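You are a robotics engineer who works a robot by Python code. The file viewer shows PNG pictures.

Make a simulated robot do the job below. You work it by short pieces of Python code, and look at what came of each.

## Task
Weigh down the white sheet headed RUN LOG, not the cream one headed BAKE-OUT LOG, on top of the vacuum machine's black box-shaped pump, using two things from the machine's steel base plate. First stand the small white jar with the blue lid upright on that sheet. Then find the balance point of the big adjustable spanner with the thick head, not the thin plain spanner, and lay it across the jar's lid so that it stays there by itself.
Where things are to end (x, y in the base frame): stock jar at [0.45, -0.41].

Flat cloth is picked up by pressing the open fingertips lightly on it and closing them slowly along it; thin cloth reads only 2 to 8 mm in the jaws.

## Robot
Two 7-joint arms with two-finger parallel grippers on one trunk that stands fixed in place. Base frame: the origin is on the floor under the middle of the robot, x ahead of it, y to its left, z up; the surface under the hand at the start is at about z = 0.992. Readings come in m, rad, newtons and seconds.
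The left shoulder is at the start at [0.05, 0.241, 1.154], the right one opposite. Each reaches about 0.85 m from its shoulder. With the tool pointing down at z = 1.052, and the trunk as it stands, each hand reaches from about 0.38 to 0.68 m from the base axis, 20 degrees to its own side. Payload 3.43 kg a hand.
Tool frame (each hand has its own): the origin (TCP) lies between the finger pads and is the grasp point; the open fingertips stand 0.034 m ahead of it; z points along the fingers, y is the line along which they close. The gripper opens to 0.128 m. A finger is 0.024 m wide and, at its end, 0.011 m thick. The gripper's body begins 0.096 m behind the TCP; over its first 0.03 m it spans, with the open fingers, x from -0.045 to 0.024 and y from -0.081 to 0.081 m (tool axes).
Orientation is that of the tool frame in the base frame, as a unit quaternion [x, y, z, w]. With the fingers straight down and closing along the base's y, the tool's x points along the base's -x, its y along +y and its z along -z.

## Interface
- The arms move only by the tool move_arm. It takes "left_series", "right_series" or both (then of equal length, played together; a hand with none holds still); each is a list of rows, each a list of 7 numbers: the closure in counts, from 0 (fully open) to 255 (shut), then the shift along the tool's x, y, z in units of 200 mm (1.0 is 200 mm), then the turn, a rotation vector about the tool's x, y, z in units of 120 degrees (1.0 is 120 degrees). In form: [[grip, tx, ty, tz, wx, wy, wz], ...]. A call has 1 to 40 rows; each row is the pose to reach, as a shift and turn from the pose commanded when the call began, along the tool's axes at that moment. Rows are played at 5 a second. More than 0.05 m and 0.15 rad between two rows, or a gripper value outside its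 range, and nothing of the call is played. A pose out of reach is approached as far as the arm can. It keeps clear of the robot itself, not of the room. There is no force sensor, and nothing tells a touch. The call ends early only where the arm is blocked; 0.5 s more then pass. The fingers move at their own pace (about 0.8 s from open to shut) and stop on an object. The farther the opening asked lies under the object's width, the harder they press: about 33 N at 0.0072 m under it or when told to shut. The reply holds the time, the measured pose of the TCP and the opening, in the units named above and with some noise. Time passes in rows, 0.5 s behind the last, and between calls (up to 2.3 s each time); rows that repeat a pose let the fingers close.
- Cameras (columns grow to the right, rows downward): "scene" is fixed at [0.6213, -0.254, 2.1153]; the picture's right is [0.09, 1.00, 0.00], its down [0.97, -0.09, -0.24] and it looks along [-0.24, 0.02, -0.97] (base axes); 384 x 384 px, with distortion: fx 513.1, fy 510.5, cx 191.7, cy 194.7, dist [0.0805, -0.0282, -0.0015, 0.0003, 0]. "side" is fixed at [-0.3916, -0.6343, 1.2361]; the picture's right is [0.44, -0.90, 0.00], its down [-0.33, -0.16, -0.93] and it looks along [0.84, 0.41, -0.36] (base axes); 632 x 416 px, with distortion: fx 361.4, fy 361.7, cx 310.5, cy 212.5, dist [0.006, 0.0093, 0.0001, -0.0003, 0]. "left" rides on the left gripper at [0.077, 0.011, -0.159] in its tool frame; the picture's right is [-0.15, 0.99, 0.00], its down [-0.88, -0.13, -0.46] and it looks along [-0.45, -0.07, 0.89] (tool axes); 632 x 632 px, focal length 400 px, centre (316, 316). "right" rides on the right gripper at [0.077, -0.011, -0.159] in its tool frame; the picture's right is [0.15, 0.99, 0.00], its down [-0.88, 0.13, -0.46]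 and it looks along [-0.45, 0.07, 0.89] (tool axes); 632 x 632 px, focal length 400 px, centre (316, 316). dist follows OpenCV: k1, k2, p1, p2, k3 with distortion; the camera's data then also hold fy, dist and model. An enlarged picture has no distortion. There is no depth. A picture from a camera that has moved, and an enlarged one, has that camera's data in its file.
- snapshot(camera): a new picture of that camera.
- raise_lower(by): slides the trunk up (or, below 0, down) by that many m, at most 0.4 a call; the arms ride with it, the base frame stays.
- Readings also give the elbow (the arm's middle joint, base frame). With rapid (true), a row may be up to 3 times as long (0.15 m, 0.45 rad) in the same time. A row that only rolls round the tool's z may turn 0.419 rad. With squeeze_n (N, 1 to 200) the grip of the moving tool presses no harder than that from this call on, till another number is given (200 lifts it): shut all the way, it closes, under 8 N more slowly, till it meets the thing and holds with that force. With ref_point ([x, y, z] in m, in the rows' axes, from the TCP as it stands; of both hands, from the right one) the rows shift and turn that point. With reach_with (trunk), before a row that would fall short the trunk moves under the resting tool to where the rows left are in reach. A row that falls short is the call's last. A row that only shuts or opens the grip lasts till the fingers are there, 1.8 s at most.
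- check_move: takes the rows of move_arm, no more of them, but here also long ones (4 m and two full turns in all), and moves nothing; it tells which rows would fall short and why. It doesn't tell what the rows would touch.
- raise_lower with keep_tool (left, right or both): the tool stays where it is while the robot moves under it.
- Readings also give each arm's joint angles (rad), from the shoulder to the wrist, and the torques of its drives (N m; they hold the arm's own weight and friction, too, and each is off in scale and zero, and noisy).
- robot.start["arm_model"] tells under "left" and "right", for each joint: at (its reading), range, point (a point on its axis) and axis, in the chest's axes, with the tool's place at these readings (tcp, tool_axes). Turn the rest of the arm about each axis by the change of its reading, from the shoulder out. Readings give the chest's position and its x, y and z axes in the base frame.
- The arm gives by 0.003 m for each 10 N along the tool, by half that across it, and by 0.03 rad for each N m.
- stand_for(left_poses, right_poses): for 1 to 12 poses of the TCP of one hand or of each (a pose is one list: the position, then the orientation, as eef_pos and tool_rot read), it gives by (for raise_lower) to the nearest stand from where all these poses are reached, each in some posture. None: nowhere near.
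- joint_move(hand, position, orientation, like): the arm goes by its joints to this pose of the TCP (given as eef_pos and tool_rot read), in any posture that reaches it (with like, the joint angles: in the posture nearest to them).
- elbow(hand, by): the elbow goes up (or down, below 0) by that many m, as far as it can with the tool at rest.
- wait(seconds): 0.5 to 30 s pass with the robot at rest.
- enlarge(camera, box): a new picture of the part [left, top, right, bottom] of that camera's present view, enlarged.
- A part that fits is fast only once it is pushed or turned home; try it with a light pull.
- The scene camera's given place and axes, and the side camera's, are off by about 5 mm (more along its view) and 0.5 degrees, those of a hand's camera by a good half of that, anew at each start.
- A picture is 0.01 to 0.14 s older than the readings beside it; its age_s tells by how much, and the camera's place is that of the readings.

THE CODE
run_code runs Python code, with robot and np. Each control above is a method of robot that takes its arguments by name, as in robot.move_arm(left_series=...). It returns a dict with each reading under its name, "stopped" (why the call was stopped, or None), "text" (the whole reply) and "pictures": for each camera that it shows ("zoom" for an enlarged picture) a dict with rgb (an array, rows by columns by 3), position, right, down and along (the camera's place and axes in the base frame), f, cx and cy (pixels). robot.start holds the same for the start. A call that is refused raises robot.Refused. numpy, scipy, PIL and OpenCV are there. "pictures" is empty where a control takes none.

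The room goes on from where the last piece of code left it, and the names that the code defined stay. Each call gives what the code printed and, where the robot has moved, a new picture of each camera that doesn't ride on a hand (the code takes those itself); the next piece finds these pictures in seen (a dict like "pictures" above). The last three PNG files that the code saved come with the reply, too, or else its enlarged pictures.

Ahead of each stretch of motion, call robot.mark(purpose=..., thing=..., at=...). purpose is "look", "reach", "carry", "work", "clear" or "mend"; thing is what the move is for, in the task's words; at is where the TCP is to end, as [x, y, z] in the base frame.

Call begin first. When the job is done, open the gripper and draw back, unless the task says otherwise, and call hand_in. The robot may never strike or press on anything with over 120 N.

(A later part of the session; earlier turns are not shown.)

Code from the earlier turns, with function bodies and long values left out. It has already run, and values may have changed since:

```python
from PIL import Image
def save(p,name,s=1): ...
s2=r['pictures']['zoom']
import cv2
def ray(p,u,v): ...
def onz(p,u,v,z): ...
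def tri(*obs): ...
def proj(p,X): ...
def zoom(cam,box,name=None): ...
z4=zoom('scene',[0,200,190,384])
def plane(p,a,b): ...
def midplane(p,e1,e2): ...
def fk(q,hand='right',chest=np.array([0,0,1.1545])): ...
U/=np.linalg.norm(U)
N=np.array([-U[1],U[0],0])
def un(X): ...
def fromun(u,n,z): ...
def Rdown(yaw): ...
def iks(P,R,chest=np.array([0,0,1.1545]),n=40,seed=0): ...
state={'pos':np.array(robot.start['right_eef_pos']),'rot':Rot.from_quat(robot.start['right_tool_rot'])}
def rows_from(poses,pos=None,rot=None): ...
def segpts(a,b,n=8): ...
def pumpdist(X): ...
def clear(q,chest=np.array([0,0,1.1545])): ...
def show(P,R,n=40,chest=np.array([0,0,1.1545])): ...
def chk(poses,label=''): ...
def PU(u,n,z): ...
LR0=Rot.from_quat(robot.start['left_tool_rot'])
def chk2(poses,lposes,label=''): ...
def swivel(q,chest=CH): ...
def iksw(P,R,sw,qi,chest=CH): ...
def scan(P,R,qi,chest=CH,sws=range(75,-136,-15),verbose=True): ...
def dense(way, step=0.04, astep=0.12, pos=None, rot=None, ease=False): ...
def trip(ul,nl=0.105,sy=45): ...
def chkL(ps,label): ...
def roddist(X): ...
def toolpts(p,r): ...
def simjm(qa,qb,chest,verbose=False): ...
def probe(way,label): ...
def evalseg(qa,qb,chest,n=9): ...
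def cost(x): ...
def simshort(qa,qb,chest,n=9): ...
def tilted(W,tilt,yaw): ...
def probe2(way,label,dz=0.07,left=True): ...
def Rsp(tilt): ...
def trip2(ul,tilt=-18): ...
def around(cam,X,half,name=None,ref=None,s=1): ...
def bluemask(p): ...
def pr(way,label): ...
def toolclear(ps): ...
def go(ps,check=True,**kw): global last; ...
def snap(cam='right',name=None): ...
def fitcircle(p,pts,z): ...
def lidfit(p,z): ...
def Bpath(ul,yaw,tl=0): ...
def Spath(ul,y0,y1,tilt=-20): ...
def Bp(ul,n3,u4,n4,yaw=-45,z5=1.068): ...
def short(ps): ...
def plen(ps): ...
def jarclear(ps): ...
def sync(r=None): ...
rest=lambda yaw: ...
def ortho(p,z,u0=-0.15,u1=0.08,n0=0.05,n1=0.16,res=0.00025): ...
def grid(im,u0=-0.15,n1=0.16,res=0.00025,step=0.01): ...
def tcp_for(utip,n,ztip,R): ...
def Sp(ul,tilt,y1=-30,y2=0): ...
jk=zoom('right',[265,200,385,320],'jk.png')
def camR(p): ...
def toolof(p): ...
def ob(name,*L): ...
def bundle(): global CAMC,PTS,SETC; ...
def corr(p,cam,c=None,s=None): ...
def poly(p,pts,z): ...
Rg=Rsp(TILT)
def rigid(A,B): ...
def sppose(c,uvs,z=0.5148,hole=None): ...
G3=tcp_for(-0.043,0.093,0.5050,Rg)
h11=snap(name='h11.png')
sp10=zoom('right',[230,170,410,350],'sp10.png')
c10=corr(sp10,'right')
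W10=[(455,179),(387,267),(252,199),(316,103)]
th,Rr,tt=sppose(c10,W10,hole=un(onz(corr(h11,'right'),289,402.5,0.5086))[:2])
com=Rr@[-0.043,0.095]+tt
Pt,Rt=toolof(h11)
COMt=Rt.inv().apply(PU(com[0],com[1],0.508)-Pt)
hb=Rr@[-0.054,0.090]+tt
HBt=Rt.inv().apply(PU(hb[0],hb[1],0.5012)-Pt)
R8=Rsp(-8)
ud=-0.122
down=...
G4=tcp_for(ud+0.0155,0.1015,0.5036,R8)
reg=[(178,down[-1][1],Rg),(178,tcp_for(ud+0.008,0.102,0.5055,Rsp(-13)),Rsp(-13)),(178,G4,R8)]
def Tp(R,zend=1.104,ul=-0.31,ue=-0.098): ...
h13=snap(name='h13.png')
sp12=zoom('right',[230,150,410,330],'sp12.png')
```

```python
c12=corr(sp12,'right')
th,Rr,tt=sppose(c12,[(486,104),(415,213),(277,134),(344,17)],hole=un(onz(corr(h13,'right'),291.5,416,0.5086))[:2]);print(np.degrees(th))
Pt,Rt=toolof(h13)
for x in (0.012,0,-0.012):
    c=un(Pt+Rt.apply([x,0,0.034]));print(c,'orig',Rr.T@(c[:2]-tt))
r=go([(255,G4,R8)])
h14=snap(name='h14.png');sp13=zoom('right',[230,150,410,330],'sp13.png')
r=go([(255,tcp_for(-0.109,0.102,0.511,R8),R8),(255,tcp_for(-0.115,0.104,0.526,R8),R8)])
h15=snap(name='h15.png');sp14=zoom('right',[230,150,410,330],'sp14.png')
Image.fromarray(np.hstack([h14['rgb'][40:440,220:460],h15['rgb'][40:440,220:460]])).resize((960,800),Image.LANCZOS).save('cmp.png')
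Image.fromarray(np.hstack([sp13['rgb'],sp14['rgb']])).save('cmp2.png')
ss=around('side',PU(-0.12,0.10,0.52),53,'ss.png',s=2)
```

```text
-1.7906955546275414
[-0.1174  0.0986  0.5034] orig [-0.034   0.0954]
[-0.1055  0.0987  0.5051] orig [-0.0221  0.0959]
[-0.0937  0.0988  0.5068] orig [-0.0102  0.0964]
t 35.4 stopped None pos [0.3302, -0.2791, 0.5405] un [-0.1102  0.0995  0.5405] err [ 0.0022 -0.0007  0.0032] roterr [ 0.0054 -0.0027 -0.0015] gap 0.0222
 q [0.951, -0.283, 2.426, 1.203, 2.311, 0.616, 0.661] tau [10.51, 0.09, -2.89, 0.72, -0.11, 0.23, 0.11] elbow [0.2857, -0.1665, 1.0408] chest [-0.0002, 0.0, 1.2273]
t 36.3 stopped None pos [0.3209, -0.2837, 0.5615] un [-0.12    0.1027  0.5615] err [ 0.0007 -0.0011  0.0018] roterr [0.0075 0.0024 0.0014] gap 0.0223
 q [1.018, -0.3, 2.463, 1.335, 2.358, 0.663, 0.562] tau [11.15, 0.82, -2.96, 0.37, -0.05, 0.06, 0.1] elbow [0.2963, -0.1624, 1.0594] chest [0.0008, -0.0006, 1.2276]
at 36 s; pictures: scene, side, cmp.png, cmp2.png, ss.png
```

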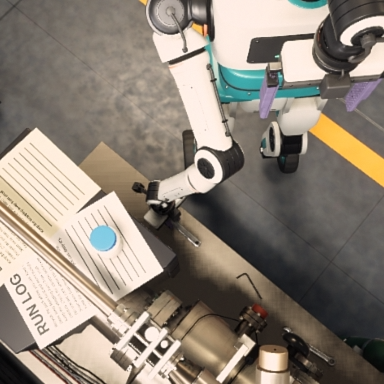

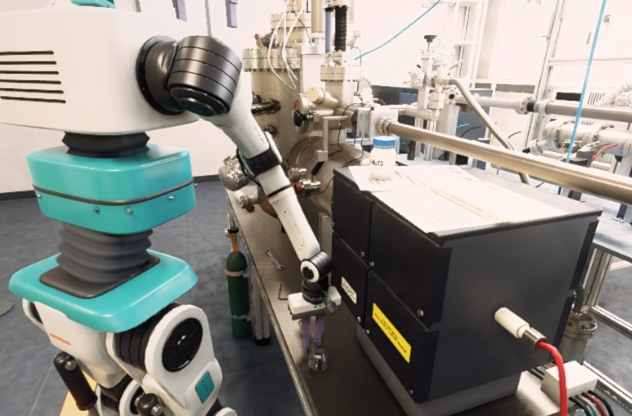

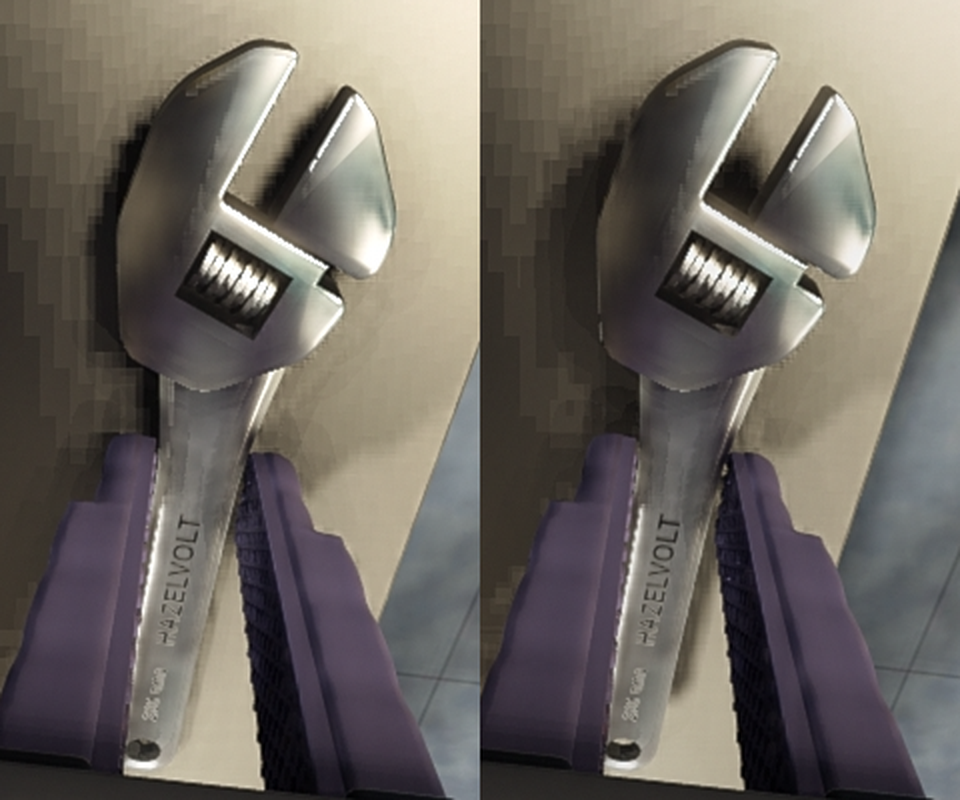

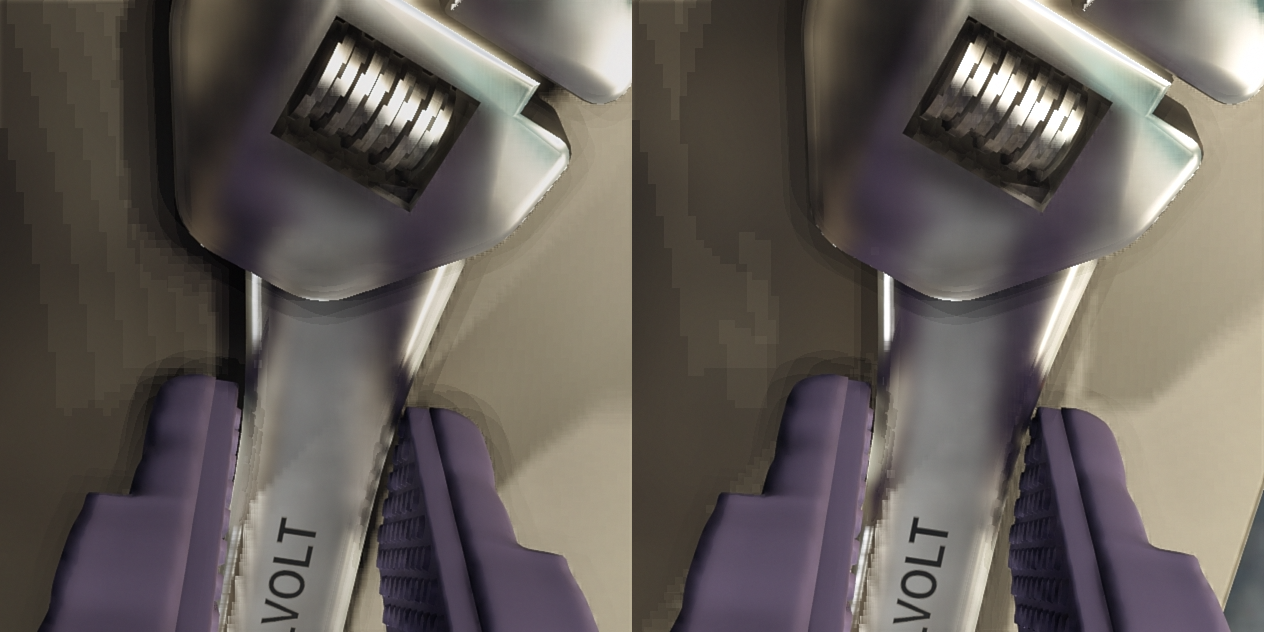

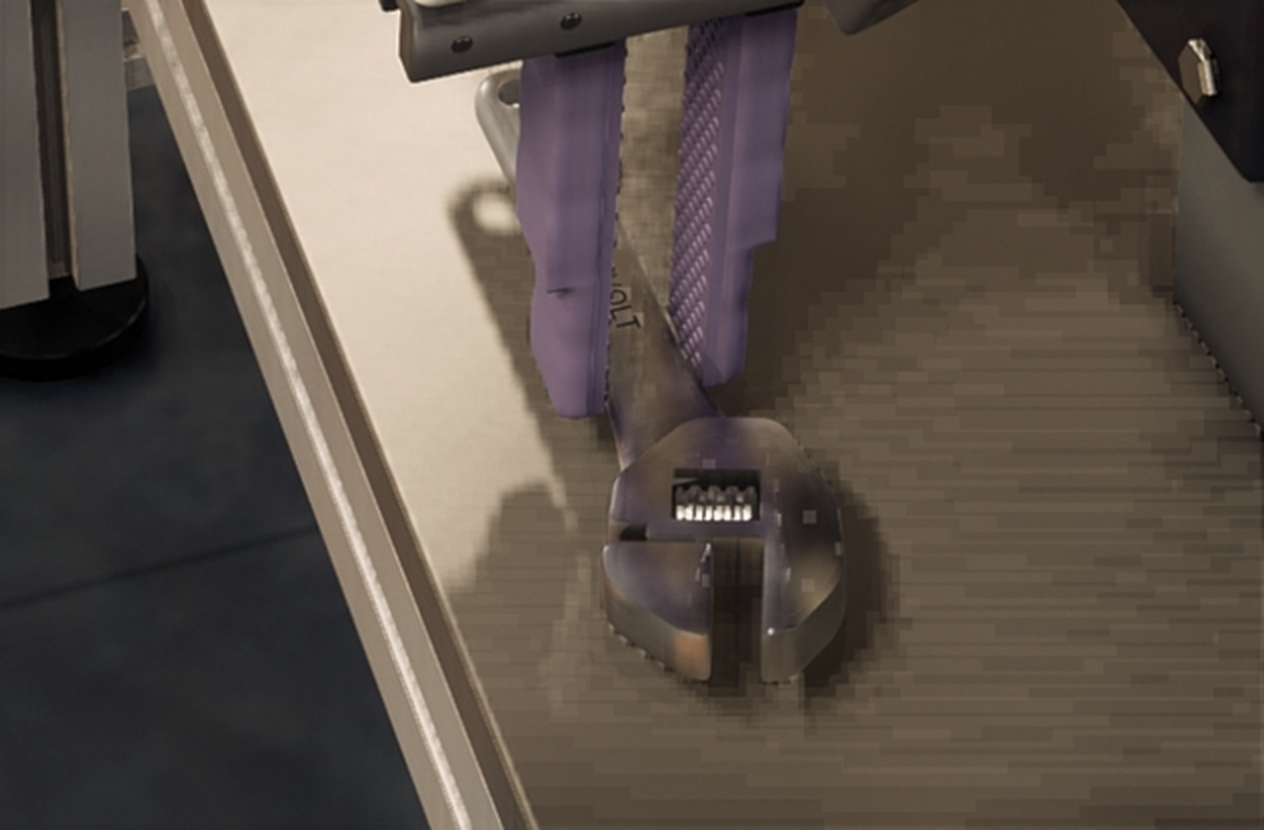

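```python
# spanner in the hand
c13=corr(sp13,'right')
th,Rr,tt=sppose(c13,[(480,103),(410,211),(271,133),(338,16)],hole=un(onz(corr(h14,'right'),291.5,414.5,0.5086))[:2]);print(np.degrees(th))
Pt,Rt=toolof(h14);print('tool',un(Pt),'cmd',un(G4))
def intool(uo,no,z):
    c=Rr@[uo,no]+tt;return Rt.inv().apply(PU(c[0],c[1],z)-Pt)
BAL=intool(-0.037,0.0952,0.5012);HB=intool(-0.0535,0.0915,0.5012);END=intool(0.088,0.097,0.5012);TIP=intool(-0.12,0.096,0.502)
print(BAL,HB,END,TIP)
Rgrip=Rt
# the lid
cjk=corr(jk,'right',s=SETC['h5'])
lp=[(295,170),(53,395),(532,395),(298,617),(122,548),(462,552),(122,238),(462,236)]
for z in (1.084,1.086,1.088):print(z,fitcircle(cjk,lp,z))
lc=around('scene',[0.45,-0.41,1.086],32,'lc.png');ls=around('side',[0.45,-0.41,1.05],53,'ls.png')
m=(lc['rgb'][...,2].astype(int)-lc['rgb'][...,0])>30;ys,xs=np.nonzero(m);print(xs.min(),xs.max(),ys.min(),ys.max())
```

```text
-1.5615685066676799
tool [-0.1102  0.0986  0.5388] cmd [-0.1112  0.1015  0.5373]
[ 0.0156 -0.0007  0.0357] [ 0.0321 -0.0038  0.0333] [-0.1081 -0.0034  0.0534] [0.0976 0.0031 0.0231]
1.084 (array([ 0.4515, -0.4114]), np.float64(0.02575340311522368))
1.086 (array([ 0.4508, -0.4111]), np.float64(0.025510470381552873))
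1.088 (array([ 0.45  , -0.4108]), np.float64(0.025267537647870993))
94 253 104 261
at 36 s; pictures: lc.png, ls.png
```

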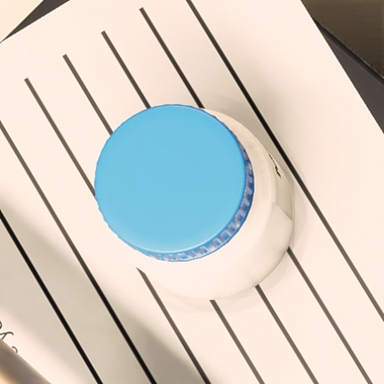

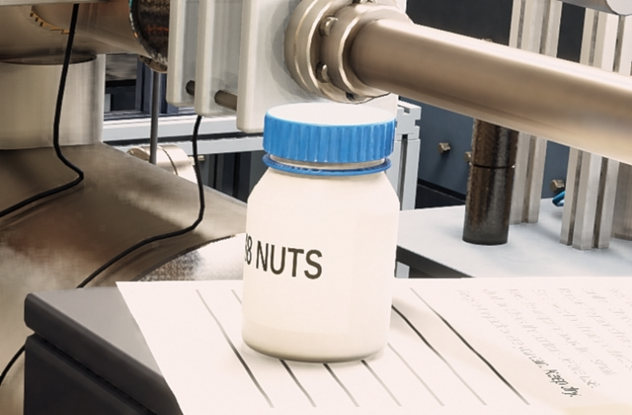

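```python
X,e=tri((corr(lc,'scene'),170,179),(corr(ls,'side'),330.5,114));print(X,e)
LID=np.array([0.4503,-0.4110,1.0865]);print(un(LID))
# valve corner nearest to the spanner's handle
cz4=corr(z4,'scene')
for z in (1.06,1.10,1.15):print('valve plate end',un(onz(cz4,597/2,465/2,z)),'flange',un(onz(cz4,480/2,435/2,z)))
def place_pose(R,dz=0): return LID+[0,0,dz]-R.apply(BAL)
def Tp(R,ul=-0.31,n5=0.04,u6=-0.245,n6=-0.03,dz=0.016):
    L=[(-0.16,0.11,0.60),(-0.235,0.113,0.72),(ul+0.012,0.108,0.86),(ul,0.08,0.98),(ul+0.008,n5,1.07),(u6,n6,1.113)]
    return [(255,tcp_for(*l,R),R) for l in L]+[(255,place_pose(R,dz),R)]
Lnow=np.array([0.3029,-0.0355,1.357])
def lrows(n,goal):
    k=8;return rows_from([(0,Lnow+(goal-Lnow)*(0.5-0.5*np.cos(np.pi*min(1,(i+1)/k))),LR0) for i in range(n)],Lnow,LR0)
rng=np.random.default_rng(0)
for goal in (None,Lnow+[0.02,0.10,0]):
    out=[]
    for k in range(10):
        a=(rng.uniform(-0.335,-0.305),rng.uniform(0.035,0.05),rng.uniform(-0.26,-0.23),rng.uniform(-0.05,-0.01))
        ps=dense(Tp(R8,*a),ease=True,step=0.036);ps2=ps+[(255,place_pose(R8,0),R8),(150,place_pose(R8,0.06),R8)]
        kw=dict(right_series=rows_from(ps2))
        if goal is not None:kw['left_series']=lrows(len(ps2),goal)
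        t=robot.check_move(**kw)['text'];print(goal is not None,np.round(a,3),len(ps),'OK' if 'every row' in t else t[:120])
```

```text
[ 0.4504 -0.4117  1.0887] [0.0003, 0.0003]
[-0.1167 -0.0788  1.0865]
valve plate end [ 0.046  -0.1283  1.06  ] flange [-0.007 -0.155  1.06 ]
valve plate end [ 0.0488 -0.1266  1.1   ] flange [-0.0021 -0.1523  1.1   ]
valve plate end [ 0.0524 -0.1244  1.15  ] flange [ 0.0039 -0.1489  1.15  ]
False [-0.316  0.039 -0.259 -0.049] 27 OK
False [-0.311  0.049 -0.242 -0.021] 26 OK
False [-0.319  0.049 -0.236 -0.05 ] 27 OK
False [-0.309  0.036 -0.238 -0.043] 26 right hand would fall short: row 25 (row 25: the arm would meet the other arm; short by 0.007 m and 0.0 rad; another pos
False [-0.309  0.043 -0.251 -0.033] 26 right hand would fall short: row 25 (row 25: the arm would meet the other arm; short by 0.007 m and 0.0 rad; another pos
False [-0.334  0.037 -0.24  -0.024] 27 OK
False [-0.317  0.041 -0.23  -0.011] 26 OK
False [-0.314  0.045 -0.239 -0.034] 26 OK
False [-0.331  0.046 -0.244 -0.038] 27 OK
False [-0.32   0.048 -0.232 -0.036] 27 OK
True [-0.318  0.04  -0.242 -0.036] 27 OK
True [-0.323  0.048 -0.253 -0.025] 27 OK
True [-0.332  0.047 -0.236 -0.04 ] 27 OK
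True [-0.309  0.036 -0.25  -0.044] 26 right hand would fall short: row 26 (row 26: the arm would meet the robot's body; short by 0.006 m and 0.0 rad; another 
True [-0.321  0.047 -0.253 -0.048] 27 OK
True [-0.323  0.038 -0.257 -0.027] 27 OK
True [-0.326  0.045 -0.254 -0.012] 27 OK
True [-0.324  0.037 -0.241 -0.013] 27 OK
True [-0.322  0.049 -0.245 -0.033] 27 OK
True [-0.316  0.05  -0.232 -0.032] 26 OK
at 36 s; pictures: scene, side
```

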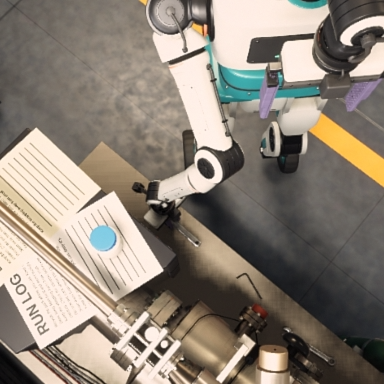

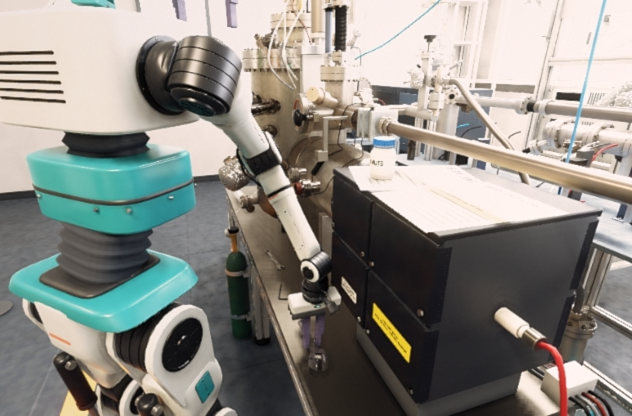

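```python
LID=np.array([0.4503,-0.4112,1.0875])
def jard(X):
    return np.hypot(max(np.hypot(X[0]-LID[0],X[1]-LID[1])-0.03,0),max(X[2]-LID[2],0))
def spclear(P,R):
    pts=[P+R.apply(a+(b-a)*t+[0,s,0]) for a,b,w in((HB,END,0.011),(TIP,HB,0.03)) for t in np.linspace(0,1,8) for s in(-w,w)]
    return [round(float(min(f(x) for x in pts)),3) for f in(pumpdist,jard,roddist)]
ps=dense(Tp(R8,-0.325,0.046,-0.24,-0.028),ease=True,step=0.036)
cl=np.array([spclear(np.array(P),R) for g,P,R in ps]);print(cl.T,toolclear(ps))
s=short(ps+[(255,place_pose(R8,0),R8),(150,place_pose(R8,0.06),R8)]);print(s)
if s=='OK' and cl[:,0].min()>0.02 and cl[:,1].min()>0.012 and toolclear(ps)>0.015:
    robot.mark(purpose='carry',thing='big adjustable spanner',at=[float(x) for x in place_pose(R8,0)])
    r=go(ps)
    h16=snap(name='h16.png')
    ls2=around('side',[0.45,-0.41,1.085],60,'ls2.png',s=2)
```

```text
[[0.071 0.074 0.076 0.077 0.078 0.079 0.079 0.079 0.08  0.08  0.078 0.073
  0.066 0.058 0.05  0.041 0.048 0.07  0.087 0.104 0.114 0.117 0.117 0.116
  0.114 0.112 0.111]
 [0.125 0.133 0.142 0.147 0.148 0.148 0.149 0.15  0.155 0.16  0.164 0.163
  0.159 0.154 0.149 0.142 0.131 0.118 0.098 0.067 0.036 0.021 0.021 0.02
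  0.019 0.017 0.016]
 [0.587 0.562 0.537 0.511 0.487 0.462 0.437 0.413 0.39  0.368 0.344 0.318
  0.291 0.264 0.239 0.215 0.191 0.171 0.155 0.132 0.107 0.085 0.069 0.057
  0.048 0.044 0.042]] 0.007952487525809626
OK
at 36 s; pictures: scene, side
```

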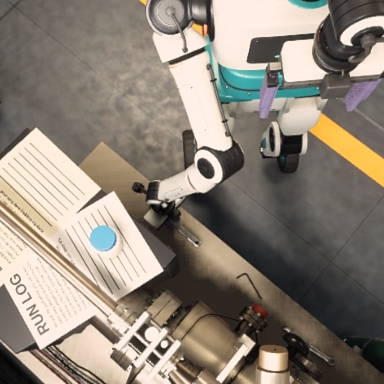

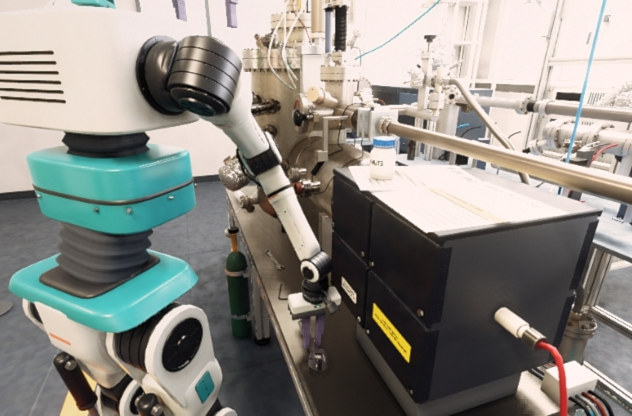

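```python
def toolclear2(ps,w=0.03):
    L=[[0,w,0.034],[0,-w,0.034],[0,w,-0.03],[0,-w,-0.03],[-0.045,0.081,-0.096],[-0.045,-0.081,-0.096],[0.024,0.081,-0.096],[0.024,-0.081,-0.096],[0.1,0,-0.15]]
    return [round(float(min(min(pumpdist(P+R.apply(l)),roddist(P+R.apply(l))) for l in L)),3) for g,P,R in ps]
tc=toolclear2(ps);print(tc)
if min(tc)>0.015:
    robot.mark(purpose='carry',thing='big adjustable spanner',at=[float(x) for x in place_pose(R8,0)])
    r=go(ps)
    h16=snap(name='h16.png')
    ls2=around('side',[0.45,-0.41,1.085],60,'ls2.png',s=2)
```

```text
[0.024, 0.027, 0.029, 0.03, 0.031, 0.032, 0.032, 0.032, 0.033, 0.033, 0.031, 0.026, 0.036, 0.062, 0.054, 0.045, 0.053, 0.075, 0.091, 0.108, 0.111, 0.09, 0.073, 0.062, 0.053, 0.048, 0.046]
t 42.2 stopped None pos [0.4577, -0.4043, 1.1409] un [-0.1068 -0.0792  1.1409] err [ 0.0005 -0.0011 -0.0001] roterr [ 0.0065 -0.     -0.0014] gap 0.0223
 q [1.735, -0.34, 1.321, 1.611, 1.527, 1.936, 1.082] tau [15.94, 0.26, -7.02, -0.74, 0.03, 0.16, -0.01] elbow [0.3443, -0.1584, 1.2845] chest [-0.001, -0.0002, 1.2306]
at 42 s; pictures: scene, side, h16.png, ls2.png
```

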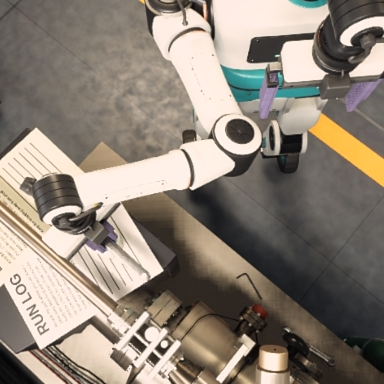

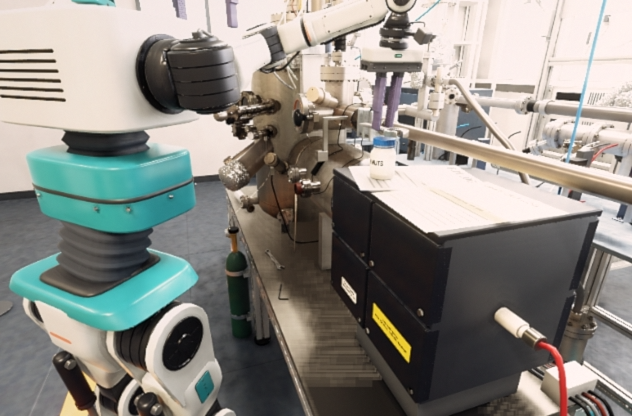

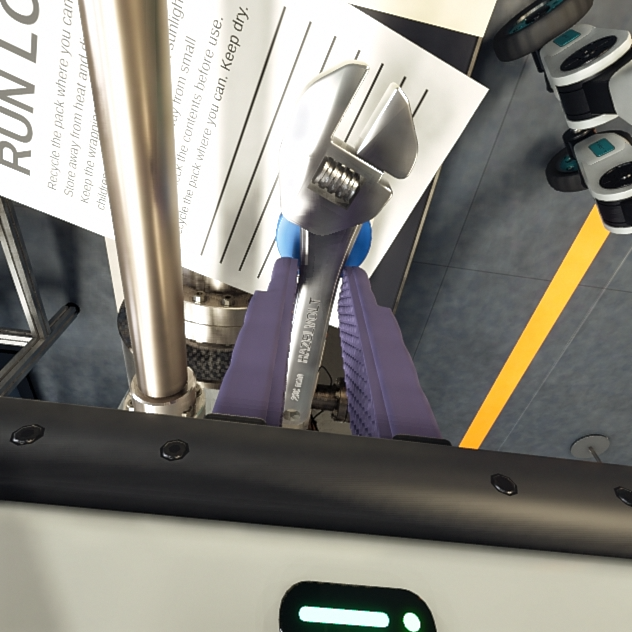

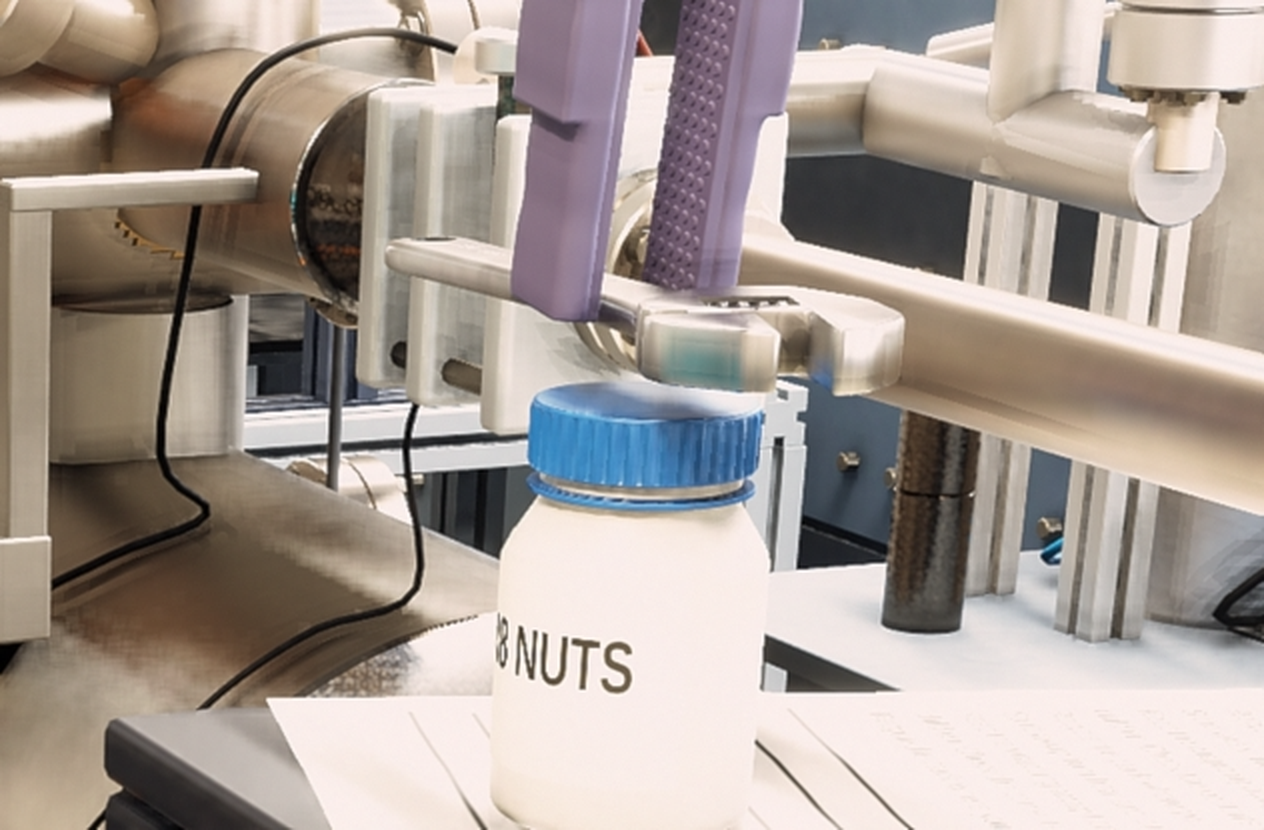

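```python
sp15=zoom('right',[230,150,410,330]);c15=corr(sp15,'right')
Pt,Rt=toolof(h16);print('tool',un(Pt),'cmd',un(state['pos']),(Rt*R8.inv()).as_rotvec())
for nm,v in dict(BAL=BAL,HB=HB,END=END,TIP=TIP).items():print(nm,un(Pt+Rt.apply(v)))
im=np.ascontiguousarray(sp15['rgb']).astype(np.uint8)
for a in np.linspace(0,2*np.pi,48):
    q=proj(c15,LID+0.0253*np.array([np.cos(a),np.sin(a),0]));cv2.circle(im,(int(q[0]),int(q[1])),2,(255,0,0),-1)
for u,v in [(480,103),(410,211),(271,133),(338,16)]:cv2.circle(im,(u,v),2,(0,255,0),-1)
Image.fromarray(im).save('chk.png')
cl2=corr(ls2,'side');im=np.array(Image.fromarray(ls2['rgb'].astype(np.uint8)).resize((1264,830),Image.LANCZOS))
for a in np.linspace(0,2*np.pi,48):
    q=2*proj(cl2,LID+0.0253*np.array([np.cos(a),np.sin(a),0]));cv2.circle(im,(int(q[0]),int(q[1])),2,(255,0,0),-1)
for v in (BAL,HB,END,TIP,[0.012,0.0113,0.034],[0.012,0.022,0.034],[-0.012,0.022,0.034]):
    q=2*proj(cl2,Pt+Rt.apply(v));cv2.circle(im,(int(q[0]),int(q[1])),3,(0,200,0),-1)
Image.fromarray(im[150:550,330:960]).resize((1260,800),Image.LANCZOS).save('chk2.png')
```

```text
tool [-0.1061 -0.0793  1.1397] cmd [-0.1064 -0.0781  1.141 ] [ 0.0053 -0.0004 -0.0009]
BAL [-0.1164 -0.08    1.1021]
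HB [-0.133  -0.0833  1.1021]
END [ 0.0086 -0.0816  1.1023]
TIP [-0.1994 -0.077   1.1028]
at 42 s; pictures: chk.png, chk2.png
```

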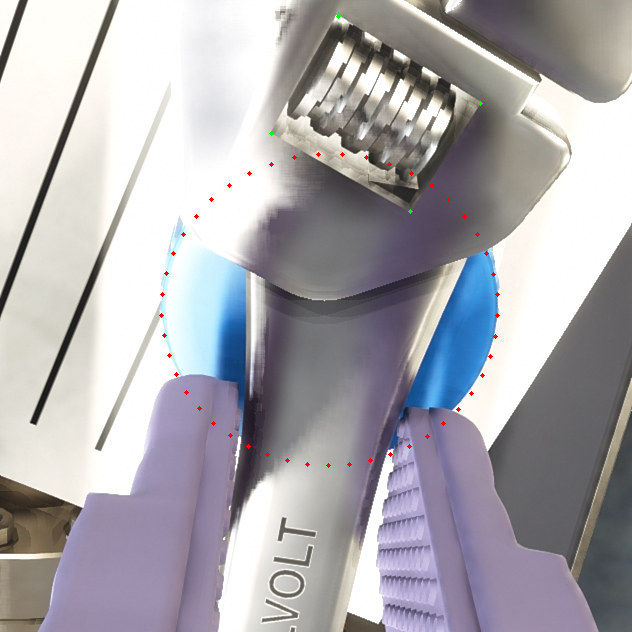

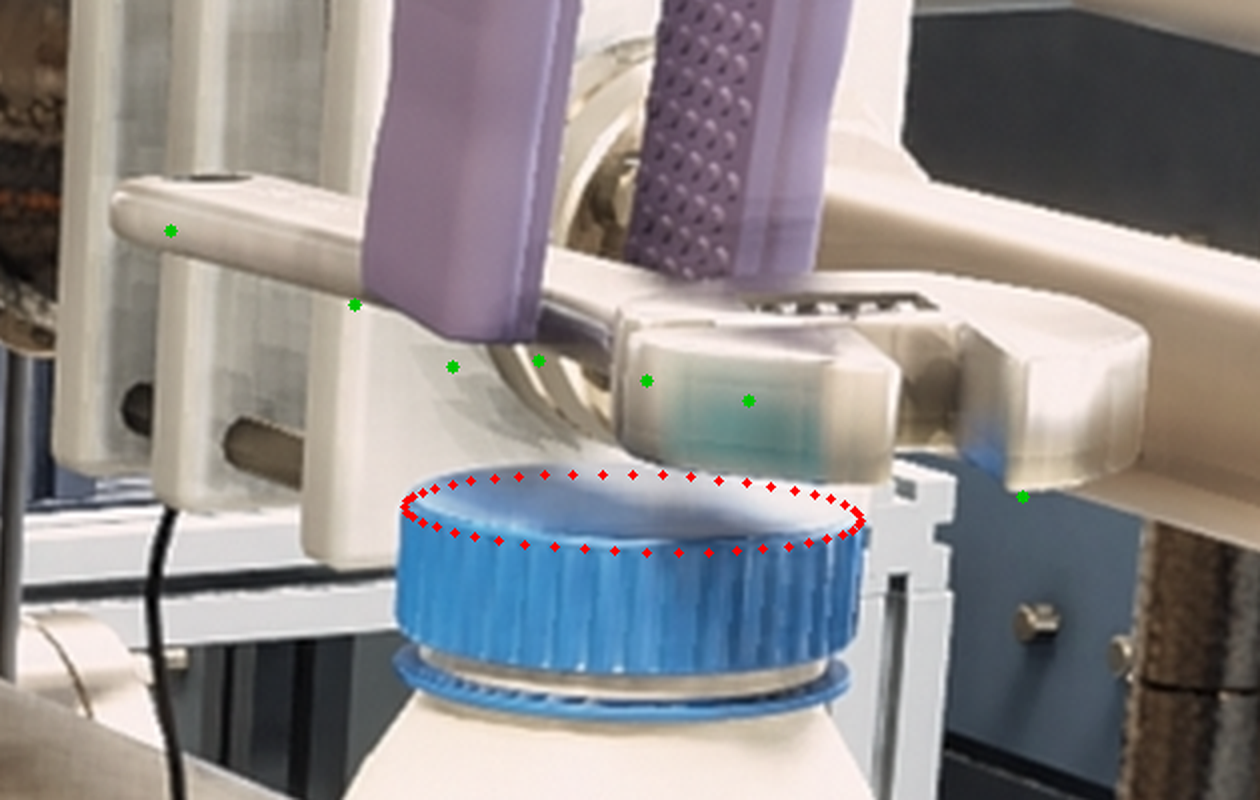

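```python
hb0=state['pos']+R8.apply(HB)+0.0008*N
def pose_hb(dz,t):
    R=Rsp(t);return (255,hb0+[0,0,dz]-R.apply(HB),R)
ps=[pose_hb(-0.006,-7),pose_hb(-0.0115,-6),pose_hb(-0.015,-5.5),pose_hb(-0.0168,-5.5)]
r=go(ps)
h17=snap(name='h17.png')
ls3=around('side',[0.45,-0.41,1.085],53)
Image.fromarray(ls3['rgb'].astype(np.uint8)).resize((1264,830),Image.LANCZOS).save('ls3.png')
Pt,Rt=toolof(h17);print('tool',un(Pt),'cmd',un(state['pos']))
for nm,v in dict(BAL=BAL,HB=HB,END=END,TIP=TIP).items():print(nm,un(Pt+Rt.apply(v)))
```

```text
t 43.2 stopped None pos [0.4573, -0.4027, 1.1268] un [-0.1059 -0.0778  1.1268] err [-0.0005 -0.0012  0.0038] roterr [-0.0013 -0.0016 -0.0007] gap 0.0223
 q [1.646, -0.347, 1.241, 1.618, 1.571, 1.963, 1.093] tau [12.3, -0.13, -4.46, 0.07, -0.18, 0.01, 0.0] elbow [0.3449, -0.155, 1.2562] chest [-0.0006, 0.001, 1.2271]
tool [-0.1048 -0.0781  1.1266] cmd [-0.1048 -0.0773  1.123 ]
BAL [-0.1169 -0.079   1.0896]
HB [-0.1335 -0.0822  1.0903]
END [ 0.008  -0.0807  1.0839]
TIP [-0.1997 -0.0758  1.0941]
at 43 s; pictures: scene, side, h17.png, ls3.png
```

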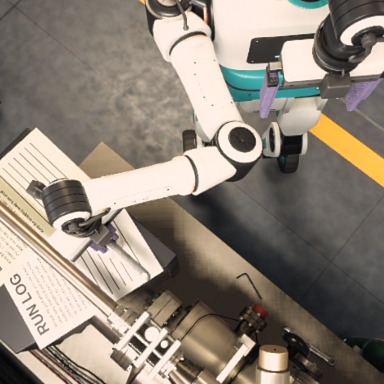

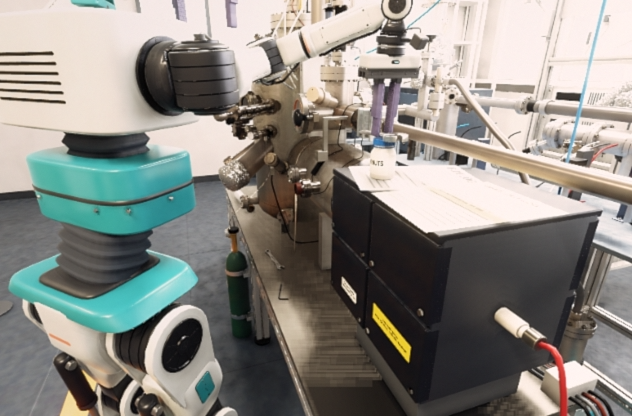

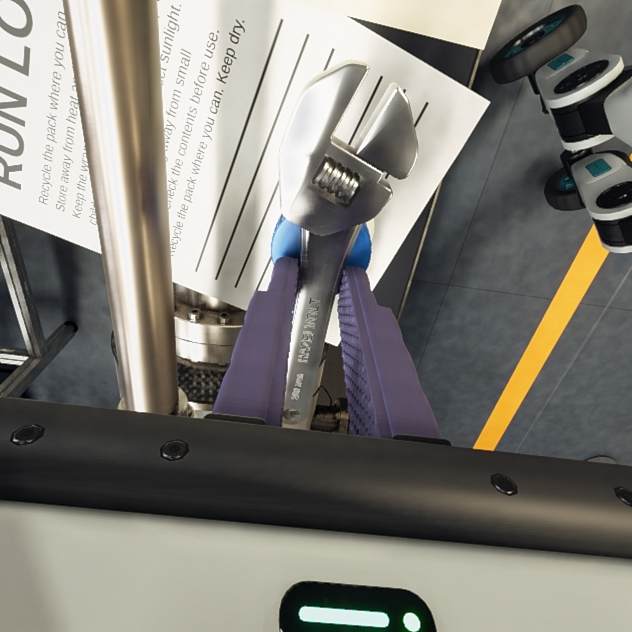

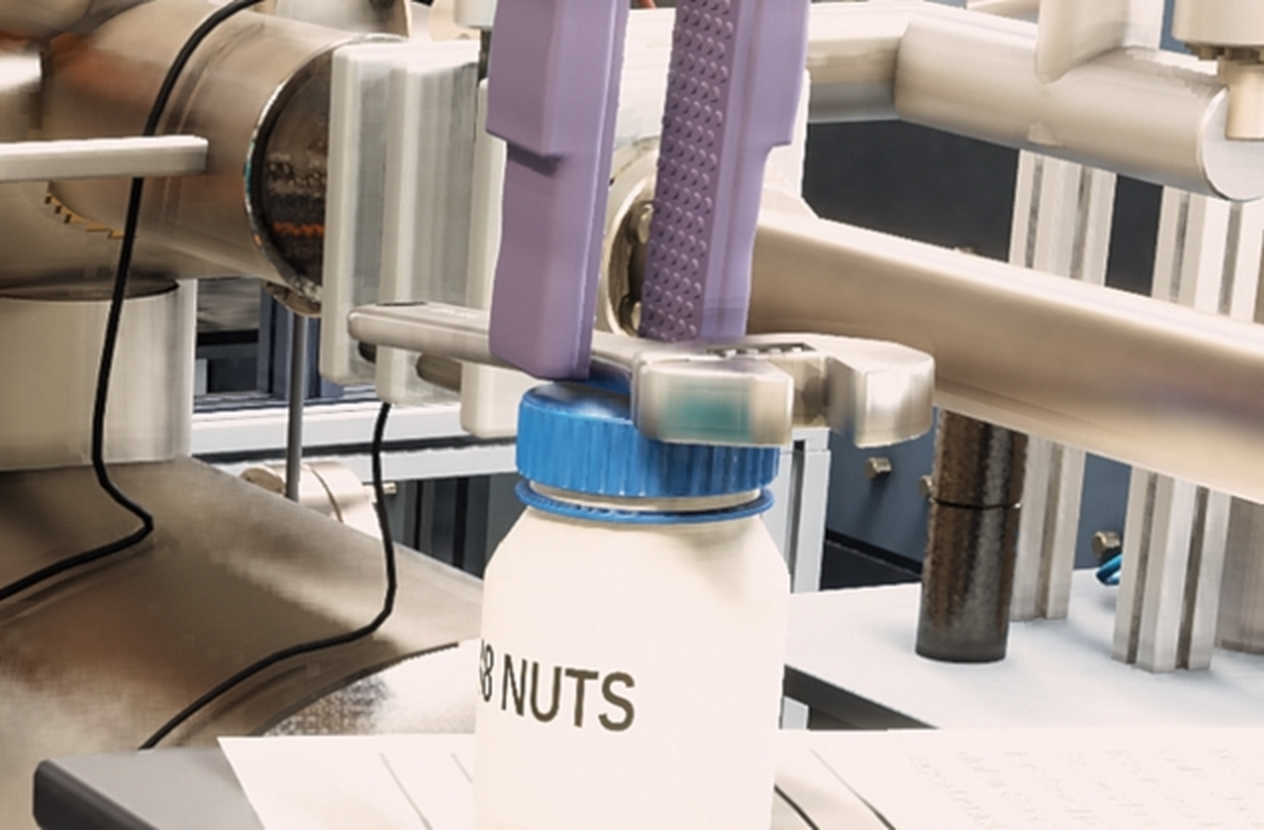

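```python
Pp,Rp=state['pos'].copy(),state['rot']
robot.mark(purpose='clear',thing='big adjustable spanner',at=[float(Pp[0]),float(Pp[1]),1.2])
r=go([(175,Pp,Rp)])
h18=snap(name='h18.png')
ls4=around('side',[0.45,-0.41,1.085],53)
Image.fromarray(ls4['rgb'].astype(np.uint8)).resize((1264,830),Image.LANCZOS).save('ls4.png')
```

```text
t 44.2 stopped None pos [0.4575, -0.4033, 1.124] un [-0.1062 -0.0783  1.124 ] err [-0.0003 -0.0018  0.001 ] roterr [ 0.005  -0.0011 -0.0005] gap 0.0404
 q [1.644, -0.346, 1.248, 1.62, 1.574, 1.963, 1.091] tau [14.13, -0.36, -5.73, -0.36, 0.02, 0.11, 0.05] elbow [0.3464, -0.155, 1.2549] chest [-0.0003, 0.0006, 1.2269]
at 44 s; pictures: scene, side, h18.png, ls4.png
```

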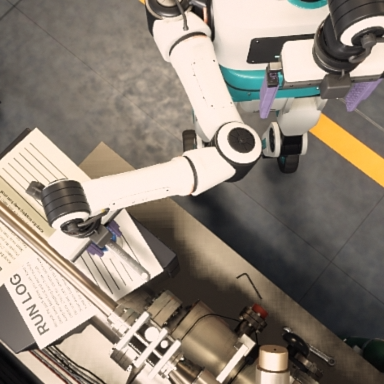

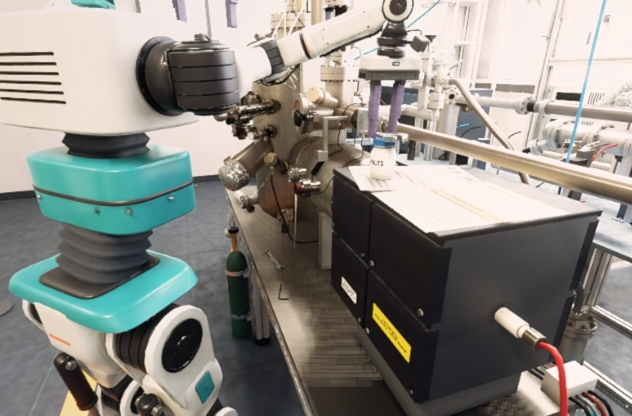

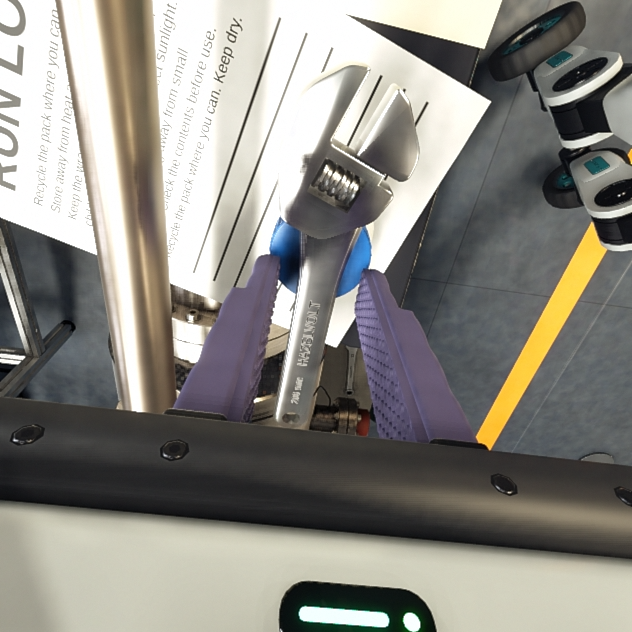

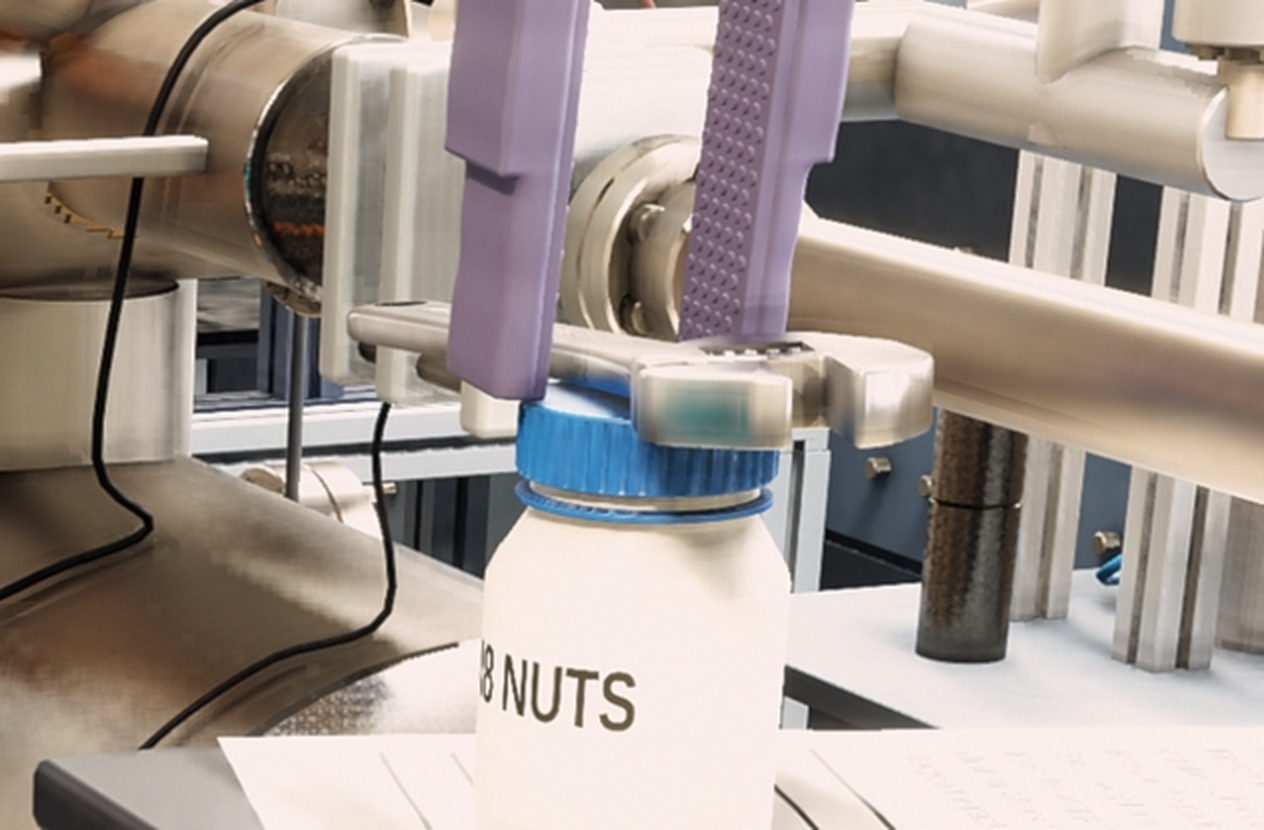

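```python
best=None
for (ue,ne,ze) in [(-0.19,-0.07,1.20),(-0.21,-0.07,1.20),(-0.21,-0.08,1.19),(-0.23,-0.07,1.19)]:
    ps=[(175,Pp+[0,0,0.012],Rp),(175,Pp+[0,0,0.034]-0.004*U,Rp),(150,Pp+[0,0,0.056]-0.022*U,Rp)]
    E=PU(ue,ne,ze);A=ps[-1][1]
    for f,g in((0.4,80),(0.8,0),(1,0)):ps.append((g,A+(E-A)*f,Rp))
    s=short(ps);print(ue,ne,ze,s,toolclear2(ps[3:],0.08))
    if s=='OK' and best is None:best=ps
robot.mark(purpose='clear',thing='big adjustable spanner',at=[float(x) for x in best[-1][1]])
r=go(best)
```

```text
-0.19 -0.07 1.2 OK [0.043, 0.052, 0.057]
-0.21 -0.07 1.2 OK [0.043, 0.052, 0.057]
-0.21 -0.08 1.19 OK [0.038, 0.043, 0.045]
-0.23 -0.07 1.19 OK [0.04, 0.045, 0.047]
t 45.9 stopped None pos [0.3904, -0.4589, 1.2028] un [-0.1931 -0.0711  1.2028] err [-0.0014 -0.0029  0.0028] roterr [0.006  0.0013 0.0023] gap 0.1277
 q [2.07, -0.237, 1.478, 1.602, 1.15, 1.812, 0.937] tau [12.54, -1.36, -6.14, -2.53, -0.04, 0.03, 0.06] elbow [0.318, -0.1862, 1.3732] chest [-0.0003, 0.0001, 1.2277]
at 46 s; pictures: scene, side
```

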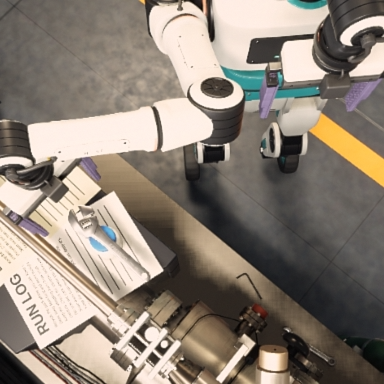

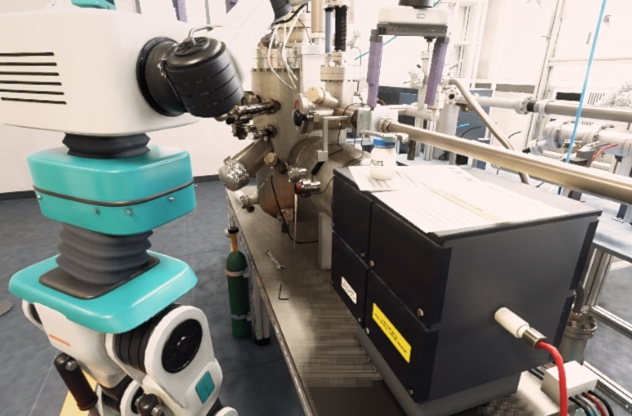

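```python
f1=around('side',[0.45,-0.41,1.085],53)
f2=around('scene',[0.47,-0.39,1.07],60,'f2.png',s=2)
f3=zoom('side',[310,60,632,280]);
Image.fromarray(f1['rgb'].astype(np.uint8)).resize((1264,830),Image.LANCZOS).save('f1.png')
def shift(a,b,box):
    x0,y0,x1,y1=box;A=cv2.cvtColor(a['rgb'].astype(np.uint8),cv2.COLOR_RGB2GRAY).astype(np.float32)[y0:y1,x0:x1];B=cv2.cvtColor(b['rgb'].astype(np.uint8),cv2.COLOR_RGB2GRAY).astype(np.float32)[y0:y1,x0:x1]
    return np.round(cv2.phaseCorrelate(A,B,cv2.createHanningWindow(A.shape[::-1],cv2.CV_32F))[0],2)
print('head',shift(ls4,f1,(400,160,480,235)),'end',shift(ls4,f1,(160,140,220,185)),'jar',shift(ls4,f1,(230,320,330,380)))
print('sheets',shift(s2,f3,(130,240,400,330)))
save(f3,'f3.png')
```

```text
head [0.67 0.97] end [0.06 0.52] jar [ 0.98 -0.01]
sheets [-0.02  0.02]
at 46 s; pictures: f2.png, f1.png, f3.png
```

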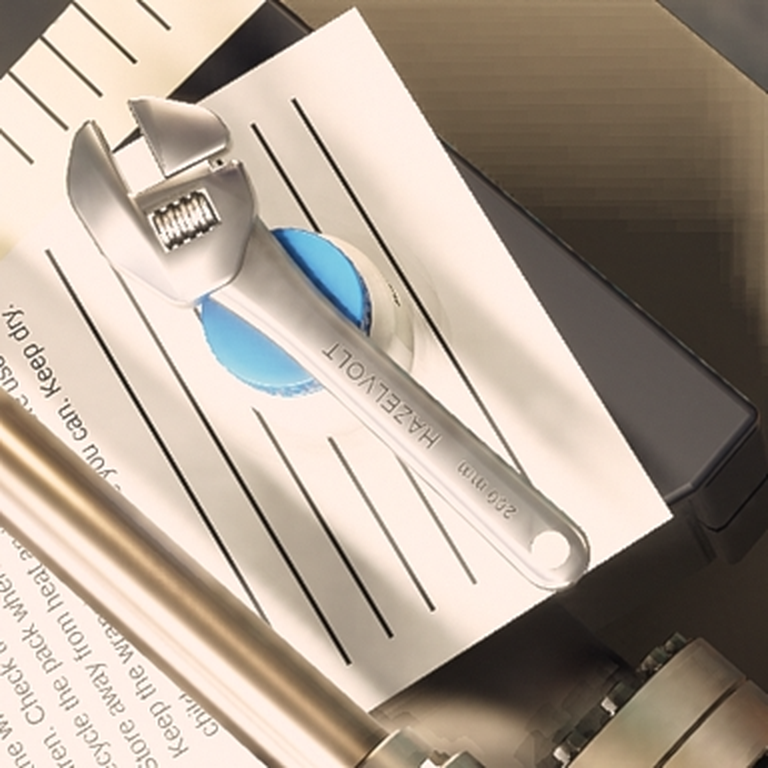

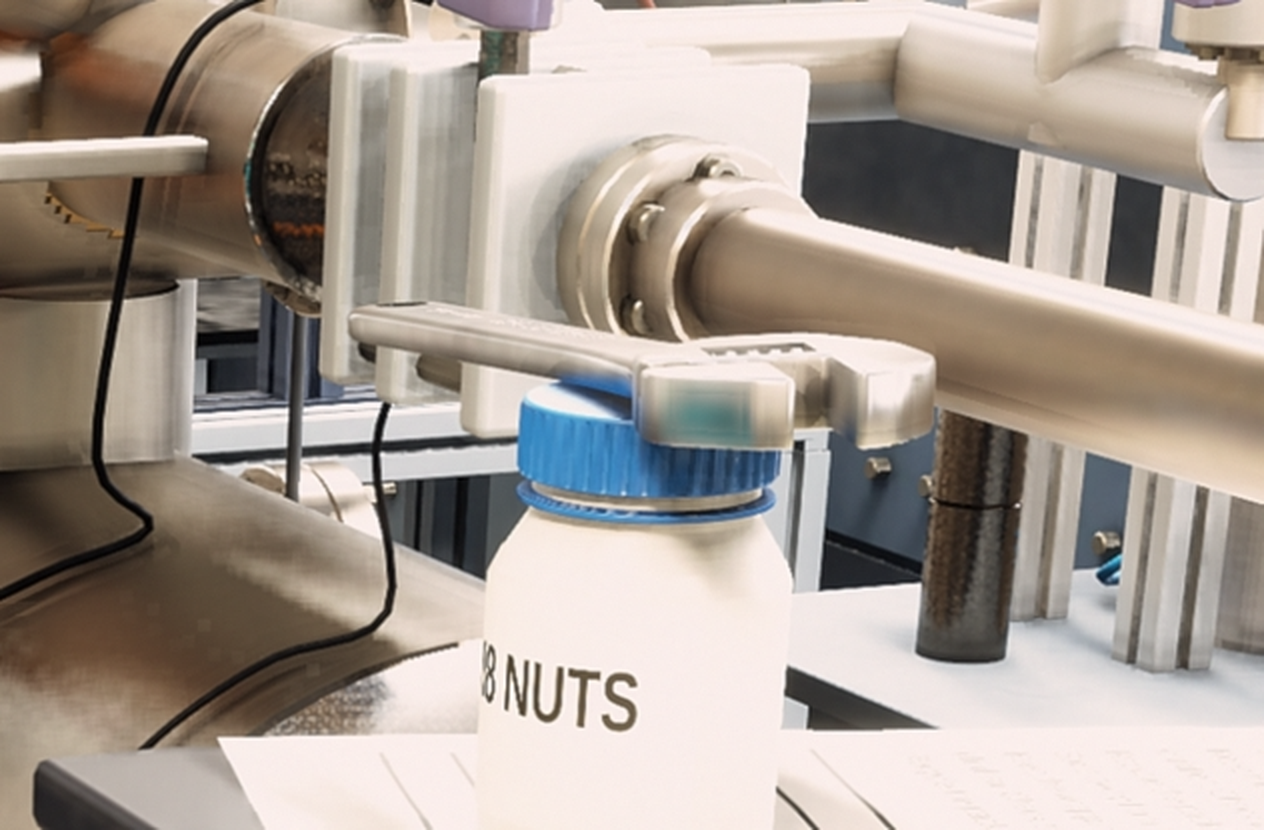

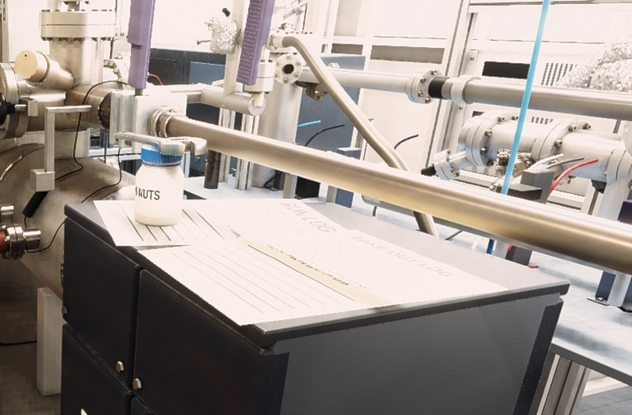

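```python
r=robot.wait(seconds=2)
f4=around('side',[0.45,-0.41,1.085],53)
print('head',shift(f1,f4,(400,160,480,235)),'end',shift(f1,f4,(160,140,220,185)),'jar',shift(f1,f4,(230,320,330,380)))
```

```text
head [-0.07  0.53] end [0.02 0.49] jar [-0.01  0.01]
at 48 s; pictures: scene, side, 403_zoom.png
```

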